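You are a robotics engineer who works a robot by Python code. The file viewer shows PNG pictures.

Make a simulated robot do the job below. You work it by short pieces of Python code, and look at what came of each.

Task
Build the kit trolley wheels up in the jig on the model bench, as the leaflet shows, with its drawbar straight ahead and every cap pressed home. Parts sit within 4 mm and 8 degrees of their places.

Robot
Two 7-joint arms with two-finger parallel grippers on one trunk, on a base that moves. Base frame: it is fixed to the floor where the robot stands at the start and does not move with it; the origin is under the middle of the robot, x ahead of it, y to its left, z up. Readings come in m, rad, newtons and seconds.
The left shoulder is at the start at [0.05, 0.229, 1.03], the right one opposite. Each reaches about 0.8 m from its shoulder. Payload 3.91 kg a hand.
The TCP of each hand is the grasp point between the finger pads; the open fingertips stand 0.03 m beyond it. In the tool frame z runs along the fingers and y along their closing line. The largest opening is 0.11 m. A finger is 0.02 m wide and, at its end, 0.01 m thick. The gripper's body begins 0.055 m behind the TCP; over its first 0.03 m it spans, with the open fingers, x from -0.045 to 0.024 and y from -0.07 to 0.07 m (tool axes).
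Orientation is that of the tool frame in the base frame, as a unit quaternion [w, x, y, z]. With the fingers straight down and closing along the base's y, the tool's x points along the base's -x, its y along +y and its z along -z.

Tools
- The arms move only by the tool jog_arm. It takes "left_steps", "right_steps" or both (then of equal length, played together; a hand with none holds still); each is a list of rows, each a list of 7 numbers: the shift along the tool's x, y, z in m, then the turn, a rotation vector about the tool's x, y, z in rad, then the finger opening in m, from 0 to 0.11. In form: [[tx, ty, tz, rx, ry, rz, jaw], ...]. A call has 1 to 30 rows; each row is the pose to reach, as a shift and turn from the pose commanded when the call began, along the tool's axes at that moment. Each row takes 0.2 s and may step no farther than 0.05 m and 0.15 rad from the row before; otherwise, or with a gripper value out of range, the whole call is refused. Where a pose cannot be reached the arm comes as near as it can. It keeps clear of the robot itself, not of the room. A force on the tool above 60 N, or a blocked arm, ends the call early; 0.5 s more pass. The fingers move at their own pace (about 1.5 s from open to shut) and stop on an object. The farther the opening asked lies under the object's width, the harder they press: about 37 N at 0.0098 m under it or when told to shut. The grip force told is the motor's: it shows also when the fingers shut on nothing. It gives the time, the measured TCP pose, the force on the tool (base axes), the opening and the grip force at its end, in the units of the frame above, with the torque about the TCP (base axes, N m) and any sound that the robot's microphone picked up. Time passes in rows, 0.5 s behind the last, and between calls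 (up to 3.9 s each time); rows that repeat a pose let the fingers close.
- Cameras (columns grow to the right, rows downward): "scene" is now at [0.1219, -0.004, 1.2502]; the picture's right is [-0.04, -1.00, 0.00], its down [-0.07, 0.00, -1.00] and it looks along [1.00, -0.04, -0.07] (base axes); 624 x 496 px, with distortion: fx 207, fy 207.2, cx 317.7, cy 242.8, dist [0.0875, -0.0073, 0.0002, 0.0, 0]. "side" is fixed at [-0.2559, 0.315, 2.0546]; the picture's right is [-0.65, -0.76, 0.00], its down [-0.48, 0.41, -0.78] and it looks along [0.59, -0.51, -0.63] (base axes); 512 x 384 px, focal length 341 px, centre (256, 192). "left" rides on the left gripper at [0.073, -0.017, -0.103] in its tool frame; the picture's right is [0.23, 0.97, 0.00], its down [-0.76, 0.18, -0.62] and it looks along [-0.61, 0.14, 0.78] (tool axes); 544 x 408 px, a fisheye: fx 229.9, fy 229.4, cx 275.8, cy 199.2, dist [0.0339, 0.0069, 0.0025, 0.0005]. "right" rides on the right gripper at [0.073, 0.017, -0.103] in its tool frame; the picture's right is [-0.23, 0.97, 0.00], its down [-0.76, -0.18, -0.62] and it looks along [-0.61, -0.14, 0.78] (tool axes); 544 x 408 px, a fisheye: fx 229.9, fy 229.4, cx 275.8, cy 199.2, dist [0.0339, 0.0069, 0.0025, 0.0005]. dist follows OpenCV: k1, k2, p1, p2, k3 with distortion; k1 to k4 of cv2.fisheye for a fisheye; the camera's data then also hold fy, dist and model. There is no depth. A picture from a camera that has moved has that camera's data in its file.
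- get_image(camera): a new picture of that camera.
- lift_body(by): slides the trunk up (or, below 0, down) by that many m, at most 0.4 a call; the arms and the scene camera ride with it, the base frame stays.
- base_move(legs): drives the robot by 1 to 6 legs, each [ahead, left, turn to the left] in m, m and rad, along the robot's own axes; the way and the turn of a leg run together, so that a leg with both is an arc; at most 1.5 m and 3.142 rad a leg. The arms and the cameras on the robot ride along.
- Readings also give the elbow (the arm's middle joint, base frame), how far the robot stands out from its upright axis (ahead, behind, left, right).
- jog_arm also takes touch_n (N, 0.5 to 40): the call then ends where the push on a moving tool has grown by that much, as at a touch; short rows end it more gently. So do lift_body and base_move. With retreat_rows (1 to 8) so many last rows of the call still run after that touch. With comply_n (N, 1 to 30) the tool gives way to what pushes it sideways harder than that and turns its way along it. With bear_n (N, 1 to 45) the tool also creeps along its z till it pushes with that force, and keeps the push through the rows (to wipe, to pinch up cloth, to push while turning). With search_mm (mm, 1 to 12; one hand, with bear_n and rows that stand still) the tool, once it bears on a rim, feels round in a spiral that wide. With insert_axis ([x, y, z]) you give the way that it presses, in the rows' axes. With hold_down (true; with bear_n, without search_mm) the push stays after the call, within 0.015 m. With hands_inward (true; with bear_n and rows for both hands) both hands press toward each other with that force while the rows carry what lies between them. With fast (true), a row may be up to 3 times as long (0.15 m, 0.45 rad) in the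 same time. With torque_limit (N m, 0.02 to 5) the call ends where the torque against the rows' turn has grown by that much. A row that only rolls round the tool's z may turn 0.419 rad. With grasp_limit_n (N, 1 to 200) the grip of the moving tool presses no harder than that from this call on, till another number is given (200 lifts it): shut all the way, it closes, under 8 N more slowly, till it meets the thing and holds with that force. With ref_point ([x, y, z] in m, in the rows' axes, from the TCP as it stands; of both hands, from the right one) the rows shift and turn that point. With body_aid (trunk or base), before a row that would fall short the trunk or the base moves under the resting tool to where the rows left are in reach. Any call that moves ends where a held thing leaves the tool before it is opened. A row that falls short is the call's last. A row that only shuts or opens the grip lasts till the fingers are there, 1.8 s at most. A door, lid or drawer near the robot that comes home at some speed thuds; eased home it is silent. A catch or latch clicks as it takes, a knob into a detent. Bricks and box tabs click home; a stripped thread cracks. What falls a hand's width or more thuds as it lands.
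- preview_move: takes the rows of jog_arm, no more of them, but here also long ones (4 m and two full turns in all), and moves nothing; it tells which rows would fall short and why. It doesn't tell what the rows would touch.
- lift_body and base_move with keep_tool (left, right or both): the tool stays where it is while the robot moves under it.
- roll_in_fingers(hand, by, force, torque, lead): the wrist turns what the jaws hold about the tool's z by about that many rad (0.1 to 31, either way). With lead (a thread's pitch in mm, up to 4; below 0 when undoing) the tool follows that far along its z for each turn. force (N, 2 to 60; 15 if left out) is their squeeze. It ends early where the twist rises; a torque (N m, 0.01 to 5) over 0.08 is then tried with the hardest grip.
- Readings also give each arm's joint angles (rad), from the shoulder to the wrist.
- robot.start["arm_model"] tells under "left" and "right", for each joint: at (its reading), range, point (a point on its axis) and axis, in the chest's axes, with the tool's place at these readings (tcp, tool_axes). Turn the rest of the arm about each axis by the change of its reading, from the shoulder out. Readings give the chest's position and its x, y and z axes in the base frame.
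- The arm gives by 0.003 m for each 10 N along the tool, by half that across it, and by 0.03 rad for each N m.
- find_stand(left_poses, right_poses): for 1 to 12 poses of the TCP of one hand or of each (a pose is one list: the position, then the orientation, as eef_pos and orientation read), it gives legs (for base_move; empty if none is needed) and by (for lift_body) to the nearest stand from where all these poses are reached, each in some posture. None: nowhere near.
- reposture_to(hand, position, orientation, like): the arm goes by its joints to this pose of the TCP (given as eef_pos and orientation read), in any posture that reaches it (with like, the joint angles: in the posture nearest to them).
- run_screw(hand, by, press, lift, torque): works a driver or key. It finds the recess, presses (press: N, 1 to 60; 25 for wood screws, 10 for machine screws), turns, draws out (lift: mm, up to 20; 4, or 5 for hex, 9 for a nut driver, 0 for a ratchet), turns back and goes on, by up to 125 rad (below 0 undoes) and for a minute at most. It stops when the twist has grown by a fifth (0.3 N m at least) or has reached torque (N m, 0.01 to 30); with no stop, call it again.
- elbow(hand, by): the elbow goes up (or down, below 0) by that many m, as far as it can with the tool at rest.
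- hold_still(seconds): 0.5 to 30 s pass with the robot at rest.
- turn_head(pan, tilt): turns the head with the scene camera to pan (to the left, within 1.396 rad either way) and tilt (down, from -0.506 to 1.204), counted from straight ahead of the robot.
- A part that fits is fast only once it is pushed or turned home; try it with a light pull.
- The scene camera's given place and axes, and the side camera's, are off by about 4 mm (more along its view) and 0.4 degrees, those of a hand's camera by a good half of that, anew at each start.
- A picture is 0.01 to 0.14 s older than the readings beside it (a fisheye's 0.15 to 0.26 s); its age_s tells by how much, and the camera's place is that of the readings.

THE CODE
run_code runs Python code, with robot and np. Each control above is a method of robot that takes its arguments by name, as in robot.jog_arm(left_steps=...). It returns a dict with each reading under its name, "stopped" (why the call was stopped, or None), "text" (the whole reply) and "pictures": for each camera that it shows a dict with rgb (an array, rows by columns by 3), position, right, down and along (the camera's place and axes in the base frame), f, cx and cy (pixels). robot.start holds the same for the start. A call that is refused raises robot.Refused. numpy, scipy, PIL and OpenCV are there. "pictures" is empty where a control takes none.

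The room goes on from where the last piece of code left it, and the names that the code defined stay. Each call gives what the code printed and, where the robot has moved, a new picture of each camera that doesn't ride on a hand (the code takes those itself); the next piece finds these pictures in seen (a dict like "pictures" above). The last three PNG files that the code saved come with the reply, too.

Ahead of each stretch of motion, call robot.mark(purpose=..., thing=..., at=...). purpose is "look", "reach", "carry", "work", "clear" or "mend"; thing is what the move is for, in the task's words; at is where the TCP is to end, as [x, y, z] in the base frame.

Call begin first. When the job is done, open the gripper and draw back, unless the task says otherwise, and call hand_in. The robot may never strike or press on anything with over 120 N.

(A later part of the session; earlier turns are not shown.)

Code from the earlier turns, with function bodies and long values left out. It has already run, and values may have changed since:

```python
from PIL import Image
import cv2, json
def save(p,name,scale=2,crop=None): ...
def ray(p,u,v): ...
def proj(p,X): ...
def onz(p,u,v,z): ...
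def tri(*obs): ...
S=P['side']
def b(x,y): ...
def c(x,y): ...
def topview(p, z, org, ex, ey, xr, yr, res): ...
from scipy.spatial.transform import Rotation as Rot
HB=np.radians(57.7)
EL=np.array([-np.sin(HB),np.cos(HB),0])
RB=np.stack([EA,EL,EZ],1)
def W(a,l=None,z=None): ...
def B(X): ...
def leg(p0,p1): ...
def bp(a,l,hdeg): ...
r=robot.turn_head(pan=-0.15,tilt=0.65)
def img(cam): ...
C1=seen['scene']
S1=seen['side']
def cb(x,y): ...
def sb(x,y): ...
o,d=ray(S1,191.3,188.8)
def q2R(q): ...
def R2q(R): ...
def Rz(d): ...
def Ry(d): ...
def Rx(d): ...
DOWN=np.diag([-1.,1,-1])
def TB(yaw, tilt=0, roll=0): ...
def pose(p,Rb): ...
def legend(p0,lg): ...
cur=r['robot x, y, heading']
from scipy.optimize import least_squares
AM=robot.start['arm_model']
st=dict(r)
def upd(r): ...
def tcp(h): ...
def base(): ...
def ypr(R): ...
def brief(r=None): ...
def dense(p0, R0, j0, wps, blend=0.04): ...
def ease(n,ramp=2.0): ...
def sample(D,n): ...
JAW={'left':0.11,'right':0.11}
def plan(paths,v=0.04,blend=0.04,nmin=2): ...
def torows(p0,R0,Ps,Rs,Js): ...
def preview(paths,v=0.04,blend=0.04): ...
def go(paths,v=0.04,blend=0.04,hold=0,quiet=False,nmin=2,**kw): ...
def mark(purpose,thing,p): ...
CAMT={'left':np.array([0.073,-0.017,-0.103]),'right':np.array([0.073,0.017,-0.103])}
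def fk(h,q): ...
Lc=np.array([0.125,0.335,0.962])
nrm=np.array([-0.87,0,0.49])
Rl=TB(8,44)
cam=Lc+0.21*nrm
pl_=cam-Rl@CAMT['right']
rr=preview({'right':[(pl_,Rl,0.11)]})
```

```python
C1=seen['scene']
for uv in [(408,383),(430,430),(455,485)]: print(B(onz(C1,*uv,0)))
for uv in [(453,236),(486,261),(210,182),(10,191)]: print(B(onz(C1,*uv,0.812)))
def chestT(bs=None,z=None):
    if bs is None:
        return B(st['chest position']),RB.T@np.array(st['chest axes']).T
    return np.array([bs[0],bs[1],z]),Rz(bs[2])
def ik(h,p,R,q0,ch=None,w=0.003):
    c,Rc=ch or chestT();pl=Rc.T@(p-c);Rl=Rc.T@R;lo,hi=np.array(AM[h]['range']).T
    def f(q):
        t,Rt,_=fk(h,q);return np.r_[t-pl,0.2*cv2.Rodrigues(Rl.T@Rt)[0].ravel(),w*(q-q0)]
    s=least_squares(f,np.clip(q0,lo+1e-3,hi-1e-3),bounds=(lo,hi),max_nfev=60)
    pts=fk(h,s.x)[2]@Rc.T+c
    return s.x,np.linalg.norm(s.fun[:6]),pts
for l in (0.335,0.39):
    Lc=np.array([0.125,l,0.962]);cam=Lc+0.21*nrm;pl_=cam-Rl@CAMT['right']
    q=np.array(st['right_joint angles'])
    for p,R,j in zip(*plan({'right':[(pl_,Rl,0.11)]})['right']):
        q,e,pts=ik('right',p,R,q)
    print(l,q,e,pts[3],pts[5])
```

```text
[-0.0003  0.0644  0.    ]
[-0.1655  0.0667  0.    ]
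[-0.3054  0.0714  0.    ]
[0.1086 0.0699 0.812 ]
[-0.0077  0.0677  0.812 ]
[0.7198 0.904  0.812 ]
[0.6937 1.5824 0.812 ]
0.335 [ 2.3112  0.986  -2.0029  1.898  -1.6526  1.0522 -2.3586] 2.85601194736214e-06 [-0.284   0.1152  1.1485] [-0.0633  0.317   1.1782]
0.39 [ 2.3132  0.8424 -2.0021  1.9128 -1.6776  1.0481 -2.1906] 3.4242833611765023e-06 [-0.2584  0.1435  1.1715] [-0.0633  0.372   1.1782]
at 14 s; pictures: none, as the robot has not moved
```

```python
def basemove(a,l,h,**kw):
    r=upd(robot.base_move(legs=[leg(np.array(st['robot x, y, heading']),bp(a,l,h))],**kw));brief(r);print('stands out',r['stands out']);return r
Lc=np.array([0.125,0.345,0.962]);Rl=TB(8,44);pl_=Lc+0.21*nrm-Rl@CAMT['right']
mark('look','leaflet',pl_)
basemove(-0.44,0.69,12)
q=np.array(st['right_joint angles'])
for p,R,j in zip(*plan({'right':[(pl_,Rl,0.11)]})['right']):
    q,e,pts=ik('right',p,R,q)
print(q,e,pts[3],pts[5])
if pts[3][1]>0.16:
    go({'right':[(pl_,Rl,0.11)]})
    R2=img('right');Image.fromarray(cv2.resize(R2['rgb'][::-1,::-1],None,fx=2.5,fy=2.5,interpolation=cv2.INTER_CUBIC)).save('a.png')
```

```text
t 15.3 stopped None []
  left [-0.0977  0.9186  1.0913] z [-0.002 -0.004 -1.   ] y [-0.21   0.978 -0.003] w 0.1101 g 0.1 F [-0.7  0.6 -0.1] elb [-0.25  1.14  1.15]
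  right [-0.0963  0.6236  1.1052] z [ 0.002 -0.001 -1.   ] y [-0.207  0.978 -0.001] w 0.1102 g 0.1 F [ 0.1  0.3 -0.7] elb [-0.17  0.33  1.24]
  base [-0.441  0.687 11.8  ] chest z 1.0294
stands out [0.432, 0.295, 0.469, 0.467]
[ 2.5518  1.613  -1.999   2.0429 -1.7208  1.4046 -2.6428] 3.0125156182179425e-06 [-0.2735  0.1722  1.0292] [-0.0632  0.327   1.1781]
t 17.6 stopped None ["right joints allow a turn about the tool's z of: [5.585, -0.349]"]
  left [-0.0977  0.9189  1.0915] z [-0.002 -0.004 -1.   ] y [-0.21   0.978 -0.003] w 0.1101 g 0.0 F [ 0.6  0.2 -0.3] elb [-0.25  1.14  1.15]
  right [0.0677 0.3432 1.0401] z [ 0.687  0.095 -0.72 ] y [-0.14   0.99  -0.003] w 0.1102 g 0.1 F [ 0.1 -0.3 -0.5] elb [-0.28  0.17  1.03]
  base [-0.441  0.687 11.8  ] chest z 1.0292
at 18 s; pictures: scene, side, a.png
```

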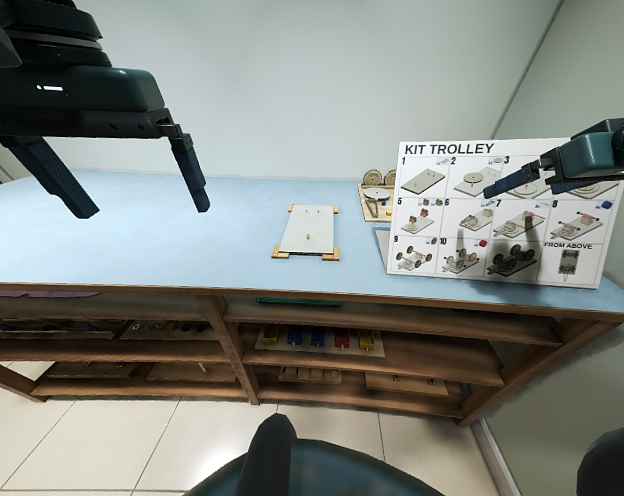

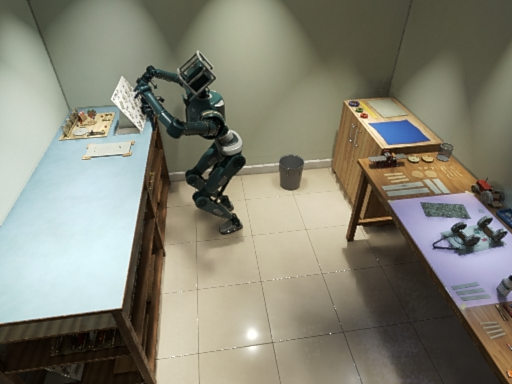

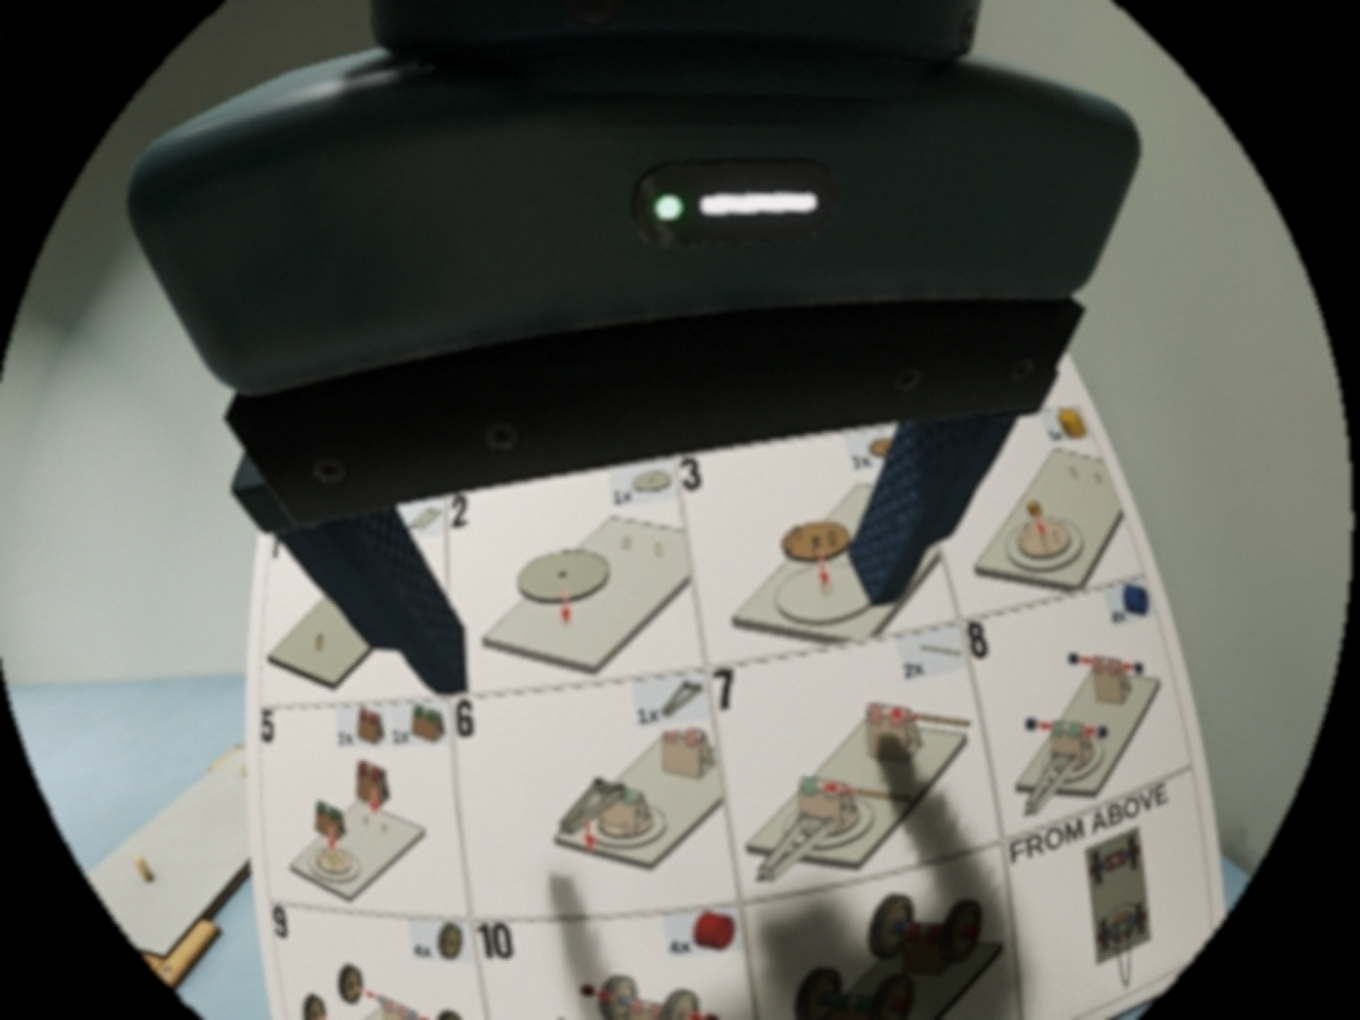

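```python
def imgn(cam,n=4):
    ps=[img(cam) for i in range(n)];p=dict(ps[0]);p['f32']=np.mean([x['rgb'].astype(np.float32) for x in ps],0);p['rgb']=p['f32'].round().astype(np.uint8)
    p['sd']=np.std([x['rgb'].astype(np.float32) for x in ps],0).mean();return p
def sharp(f,sig=1.0,it=12):
    f=(f.astype(np.float32)/255)**2.2+1e-3;u=f.copy()
    for i in range(it):
        u=u*cv2.GaussianBlur(f/cv2.GaussianBlur(u,(0,0),sig),(0,0),sig)
    return (np.clip(u-1e-3,0,1)**(1/2.2)*255).astype(np.float32)
R2=imgn('right',6);print(R2['sd'])
sh=sharp(R2['f32'],0.9,15).clip(0,255).astype(np.uint8)[::-1,::-1]
save(sh,'a.png',7,(100,270,300,408));save(sh,'b.png',7,(280,230,490,408))
C2=imgn('scene',6);print(C2['sd']);save(C2,'c.png',6,(380,135,624,295))
```

```text
4.5319443
0.6614341
at 18 s; pictures: a.png, b.png, c.png
```

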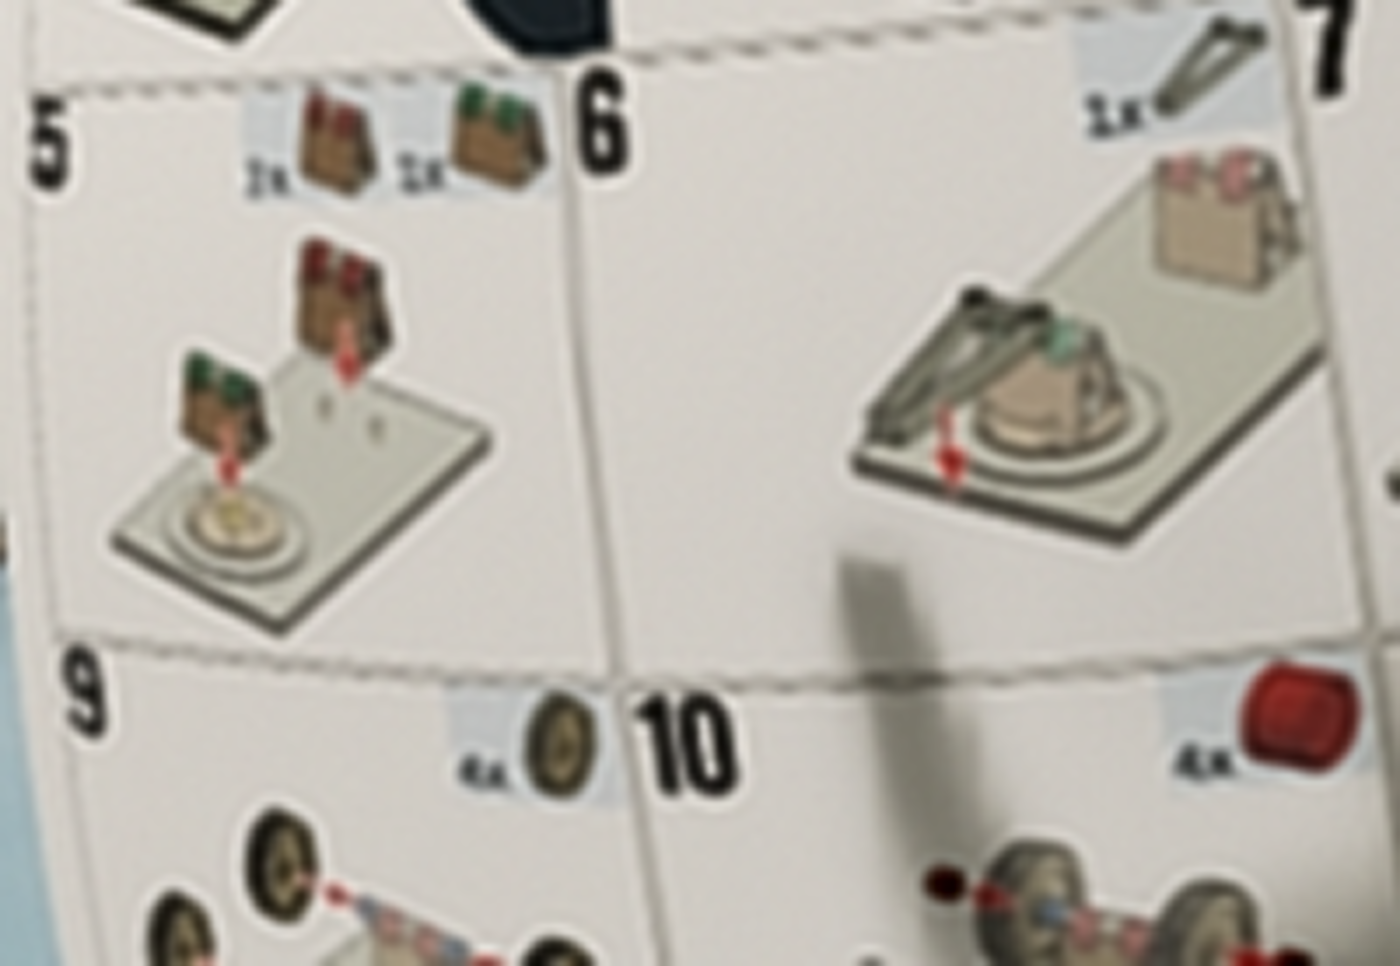

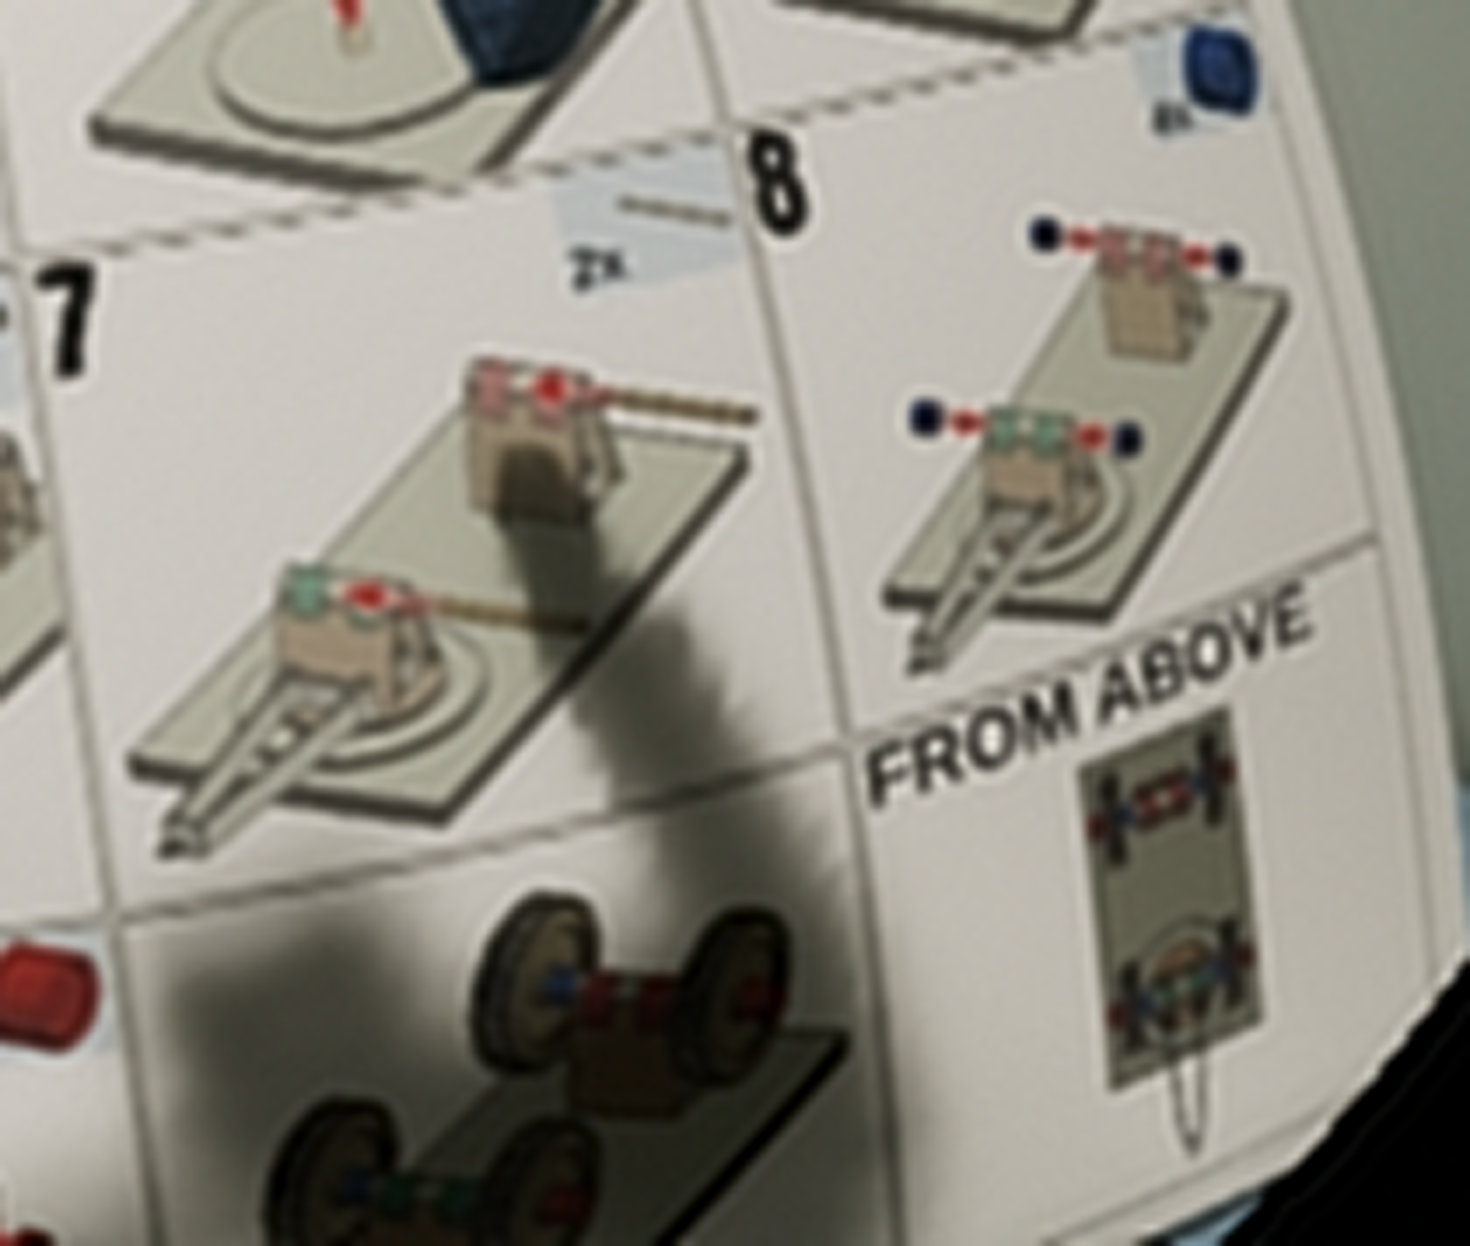

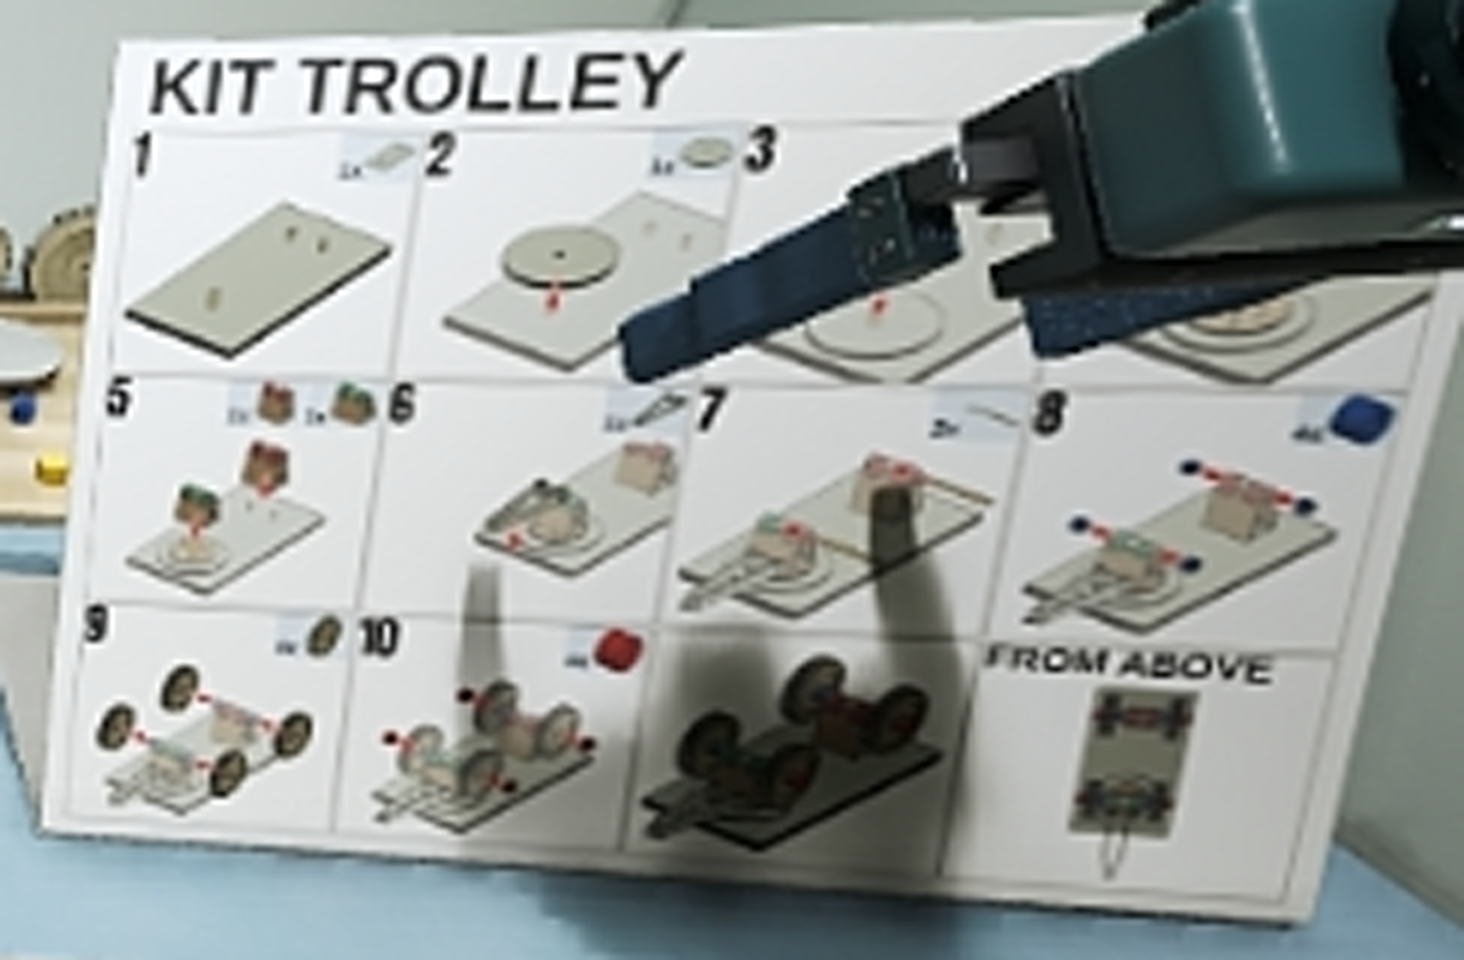

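```python
save(sh,'a.png',9,(290,160,460,262));save(sh,'b.png',14,(210,265,300,355));save(C2,'c.png',14,(355,160,400,230))
```

```text
at 18 s; pictures: a.png, b.png, c.png
```

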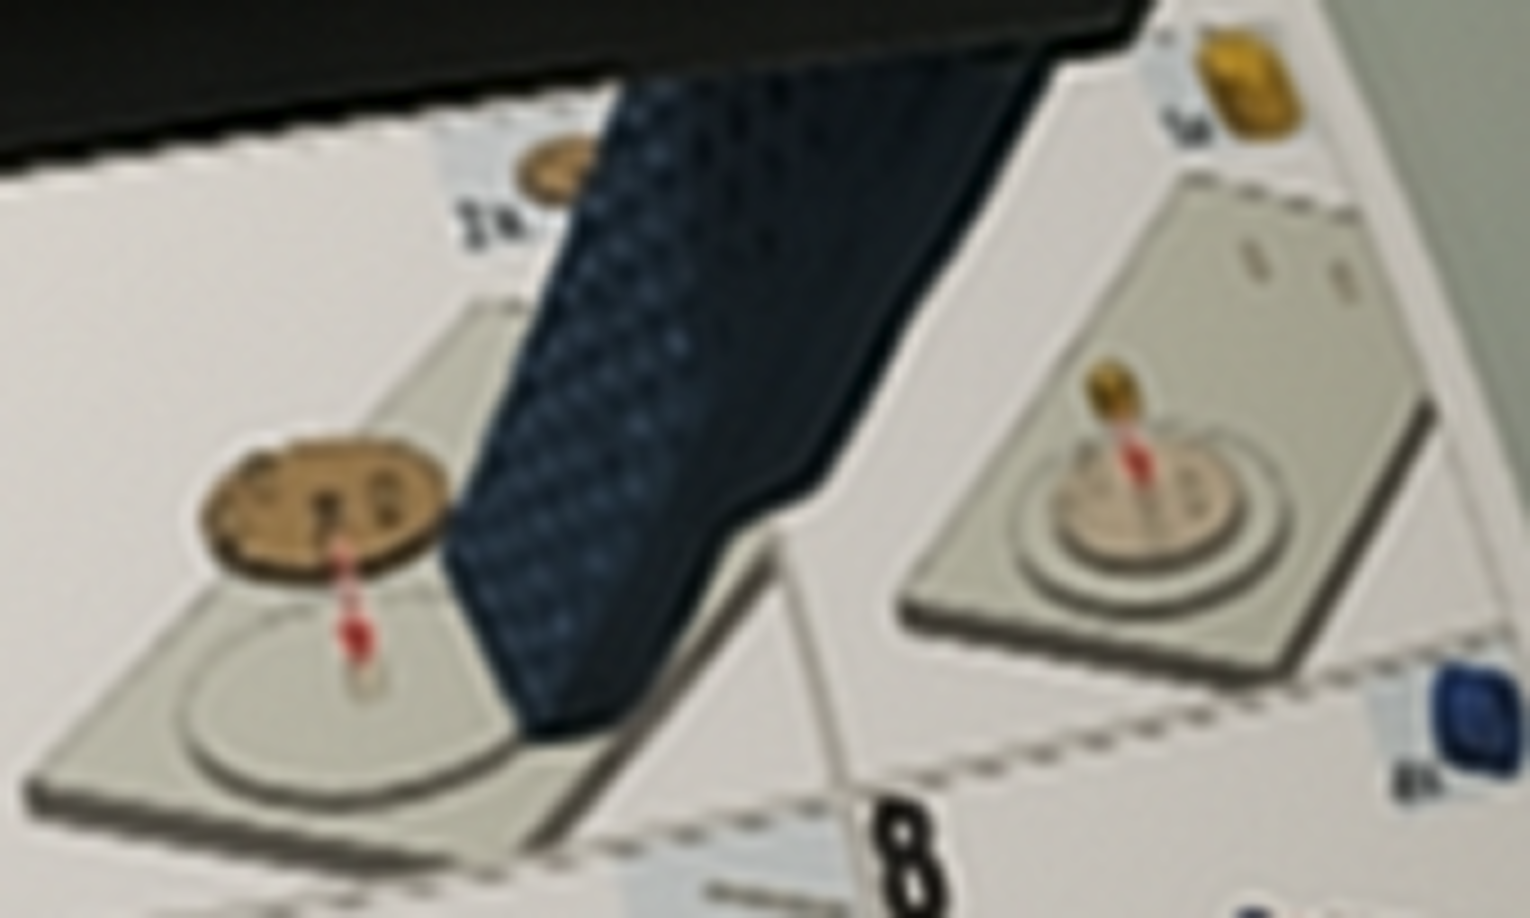

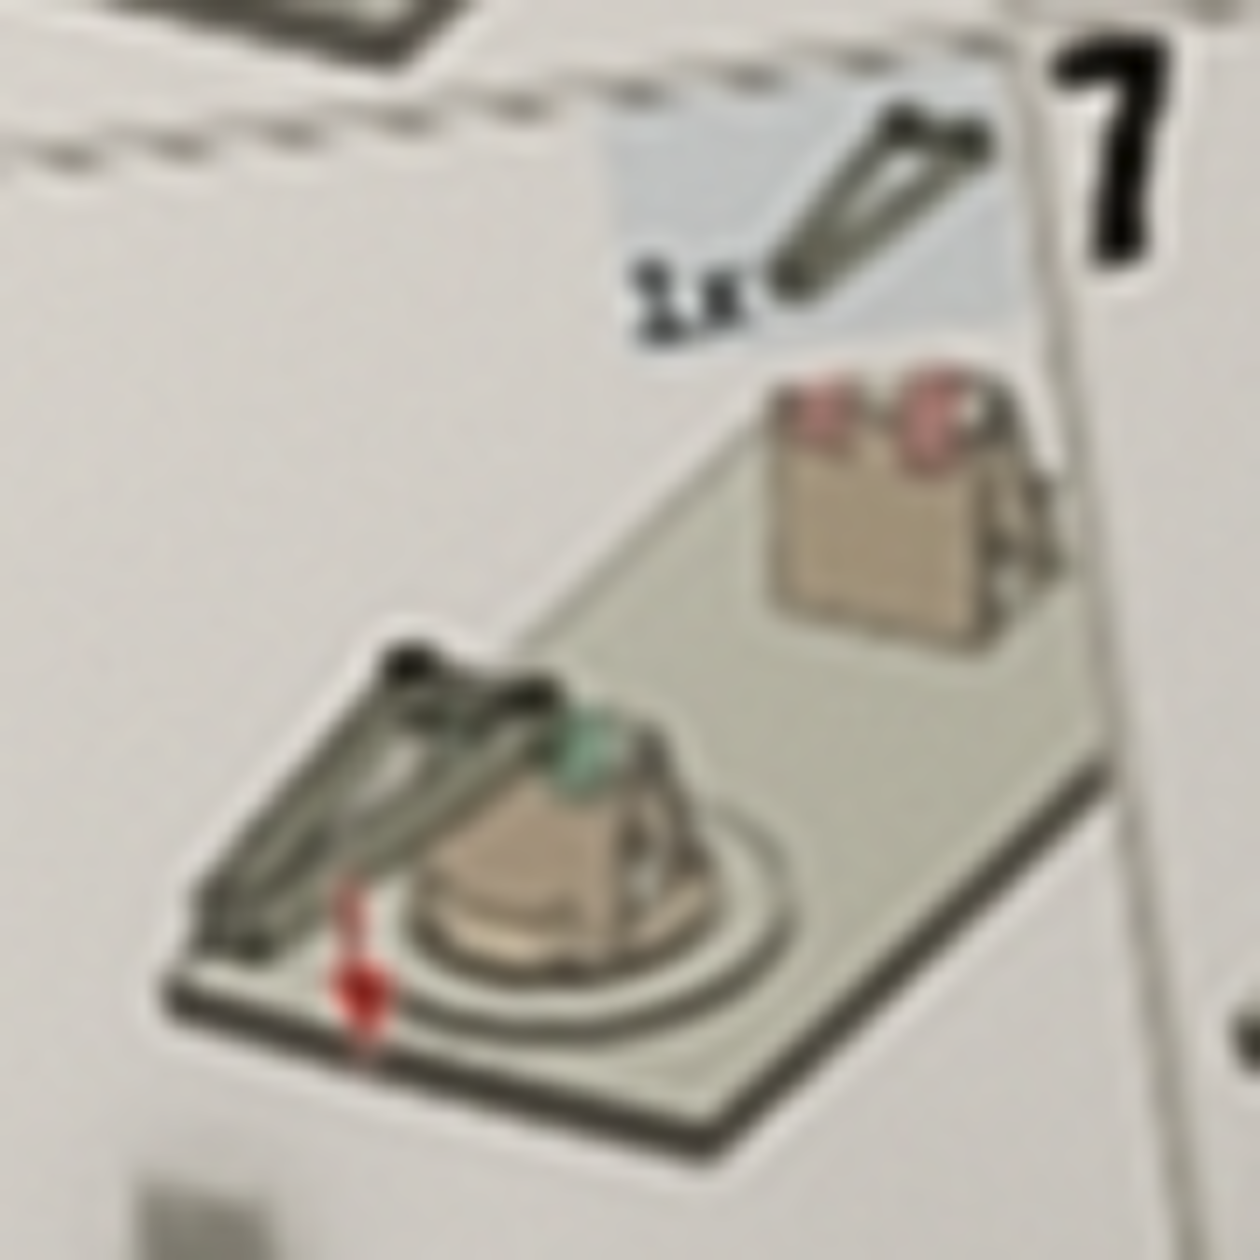

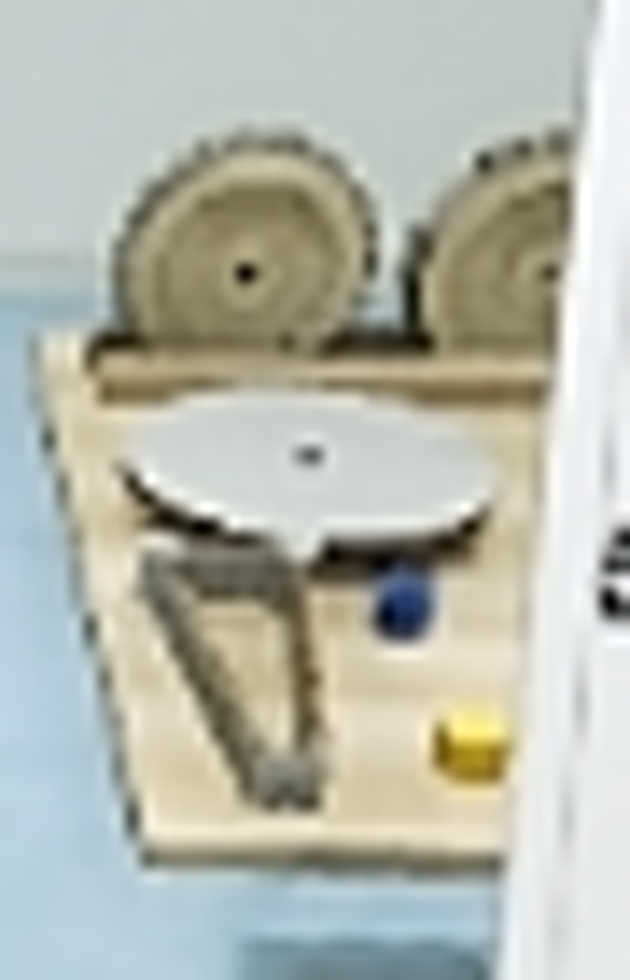

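```python
mark('reach','grey disc in the kit tray',(0.34,0.56,1.28))
r=upd(robot.lift_body(by=0.23));brief(r);print(r['trunk travel left (down, up)'],r['stands out'])
S3=img('side');save(S3,'a.png',5,(120,20,280,250))
L3=img('left');save(L3,'b.png',2)
```

```text
t 20.9 stopped None []
  left [-0.0974  0.9191  1.3214] z [-0.002 -0.004 -1.   ] y [-0.21   0.978 -0.003] w 0.1101 g 0.2 F [-0.4 -0.9 -0.4] elb [-0.25  1.14  1.38]
  right [0.0675 0.3424 1.2707] z [ 0.687  0.093 -0.721] y [-0.138  0.99  -0.004] w 0.1102 g 0.1 F [ 0.1 -0.9  0.4] elb [-0.27  0.17  1.26]
  base [-0.441  0.687 11.8  ] chest z 1.2603
[-0.48, 0.023] [0.46, 0.295, 0.469, 0.599]
at 21 s; pictures: scene, side, a.png, b.png
```

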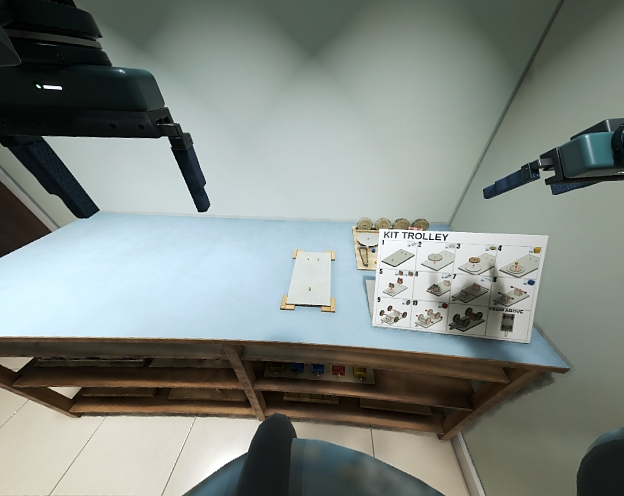

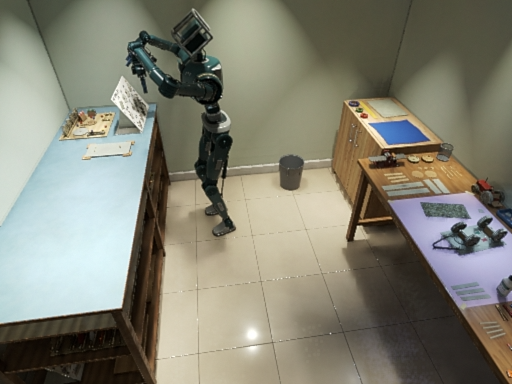

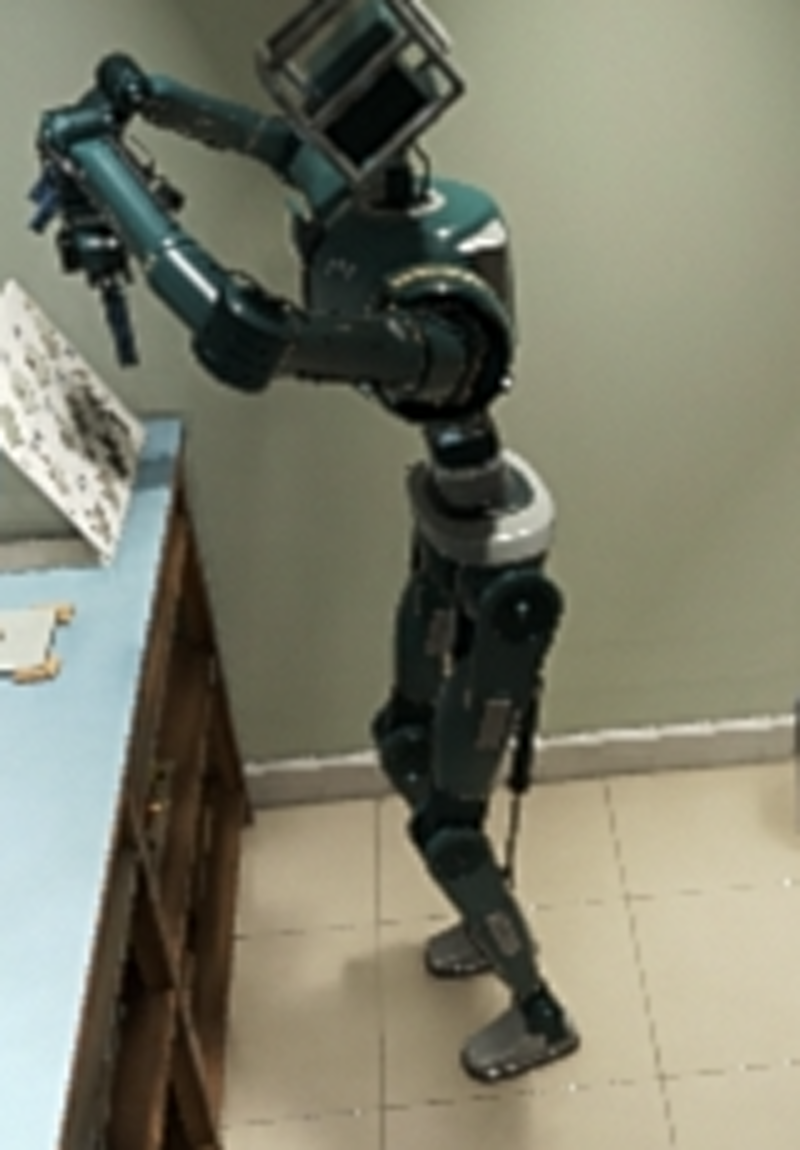

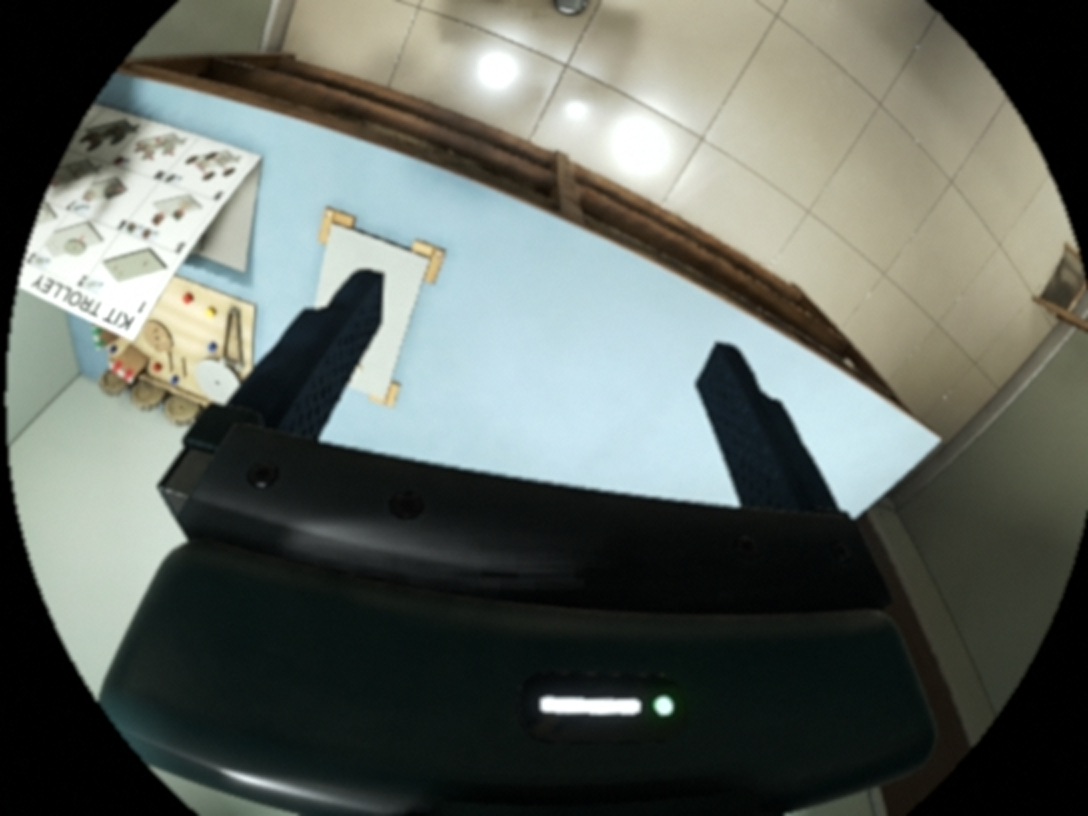

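```python
import time
cur=st['robot x, y, heading'];t0=time.time()
for h,l in (('right',0.35),('right',0.8),('right',1.3),('left',1.0)):
  for a in (0.25,0.32,0.38,0.44,0.48,0.52,0.55):
    f=robot.find_stand(**{h+'_poses':[pose((a,l,0.86),TB(0))]})
    print(h,a,l,f['by'], legend(cur,f['legs']) if f.get('legs') is not None else None)
print(time.time()-t0)
```

```text
right 0.25 0.35 -0.1 (array([-0.3521,  0.6292]), np.float64(26.81127478179643))
right 0.32 0.35 -0.1 (array([-0.3368,  0.5558]), np.float64(41.822769014224))
right 0.38 0.35 -0.2 (array([-0.3214,  0.4824]), np.float64(71.78846169956604))
right 0.44 0.35 -0.2 (array([-0.3214,  0.4824]), np.float64(71.78846169956604))
right 0.48 0.35 None None
right 0.52 0.35 None None
right 0.55 0.35 None None
right 0.25 0.8 -0.1 (array([-0.3094,  0.7914]), np.float64(26.81127478179643))
right 0.32 0.8 -0.1 (array([-0.3094,  0.7914]), np.float64(41.822769014224))
right 0.38 0.8 -0.1 (array([-0.3094,  0.7914]), np.float64(71.78846169956604))
right 0.44 0.8 -0.2 (array([-0.3094,  0.7914]), np.float64(71.78846169956604))
right 0.48 0.8 -0.2 (array([-0.3094,  0.7914]), np.float64(71.78846169956604))
right 0.52 0.8 None None
right 0.55 0.8 None None
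right 0.25 1.3 -0.1 (array([-0.3126,  1.1738]), np.float64(41.822769014224))
right 0.32 1.3 0.0 (array([-0.3126,  1.1738]), np.float64(71.78846169956604))
right 0.38 1.3 -0.2 (array([-0.3126,  1.1738]), np.float64(71.78846169956604))
right 0.44 1.3 -0.2 (array([-0.3126,  1.1738]), np.float64(71.78846169956604))
right 0.48 1.3 None None
right 0.52 1.3 None None
right 0.55 1.3 None None
left 0.25 1.0 0.0 (array([-0.3094,  0.7914]), np.float64(-18.223207915486274))
left 0.32 1.0 0.0 (array([-0.3094,  0.7914]), np.float64(-48.188900600828326))
left 0.38 1.0 -0.2 (array([-0.3094,  0.7914]), np.float64(-48.188900600828326))
left 0.44 1.0 -0.2 (array([-0.3094,  0.7914]), np.float64(-48.188900600828326))
left 0.48 1.0 None None
left 0.52 1.0 None None
left 0.55 1.0 None None
14.601863384246826
at 21 s; pictures: scene, side
```

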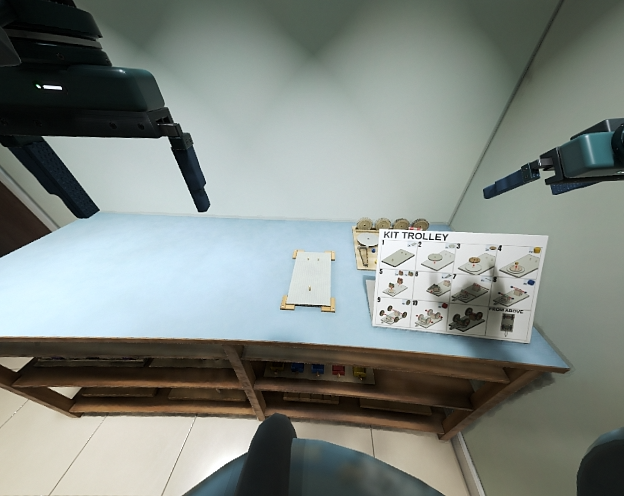

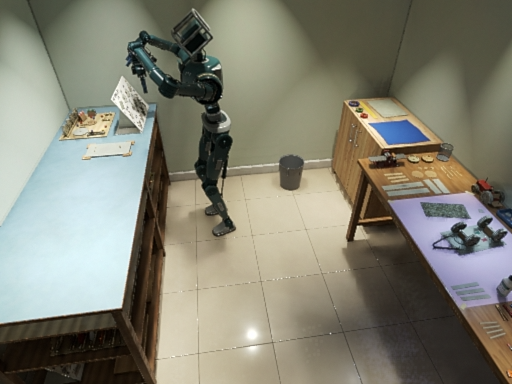

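```python
C3=imgn('scene',3)
def grid(p,name,crop,scale,step=5):
    im=p['rgb'] if isinstance(p,dict) else p
    im=cv2.resize(im[crop[1]:crop[3],crop[0]:crop[2]],None,fx=scale,fy=scale,interpolation=cv2.INTER_CUBIC).copy()
    for u in range(int(np.ceil(crop[0]/step))*step,crop[2],step):
        x=int((u-crop[0]+.5)*scale);big=u%(2*step)==0
        cv2.line(im,(x,0),(x,10 if big else 5),(255,0,0),1)
        if big: cv2.putText(im,str(u),(x-12,22),0,.4,(255,0,0))
    for v in range(int(np.ceil(crop[1]/step))*step,crop[3],step):
        y=int((v-crop[1]+.5)*scale);big=v%(2*step)==0
        cv2.line(im,(0,y),(10 if big else 5,y),(255,0,0),1)
        if big: cv2.putText(im,str(v),(12,y+4),0,.4,(255,0,0))
    Image.fromarray(im).save(name)
def px(p,crop,scale): return lambda x,y:(p,crop[0]+(x+.5)/scale-.5,crop[1]+(y+.5)/scale-.5)
save(C3,'a.png',8,(270,210,450,340));save(C2,'b.png',10,(265,165,405,280));save(L3,'c.png',7,(30,90,230,220))
```

```text
at 21 s; pictures: a.png, b.png, c.png
```

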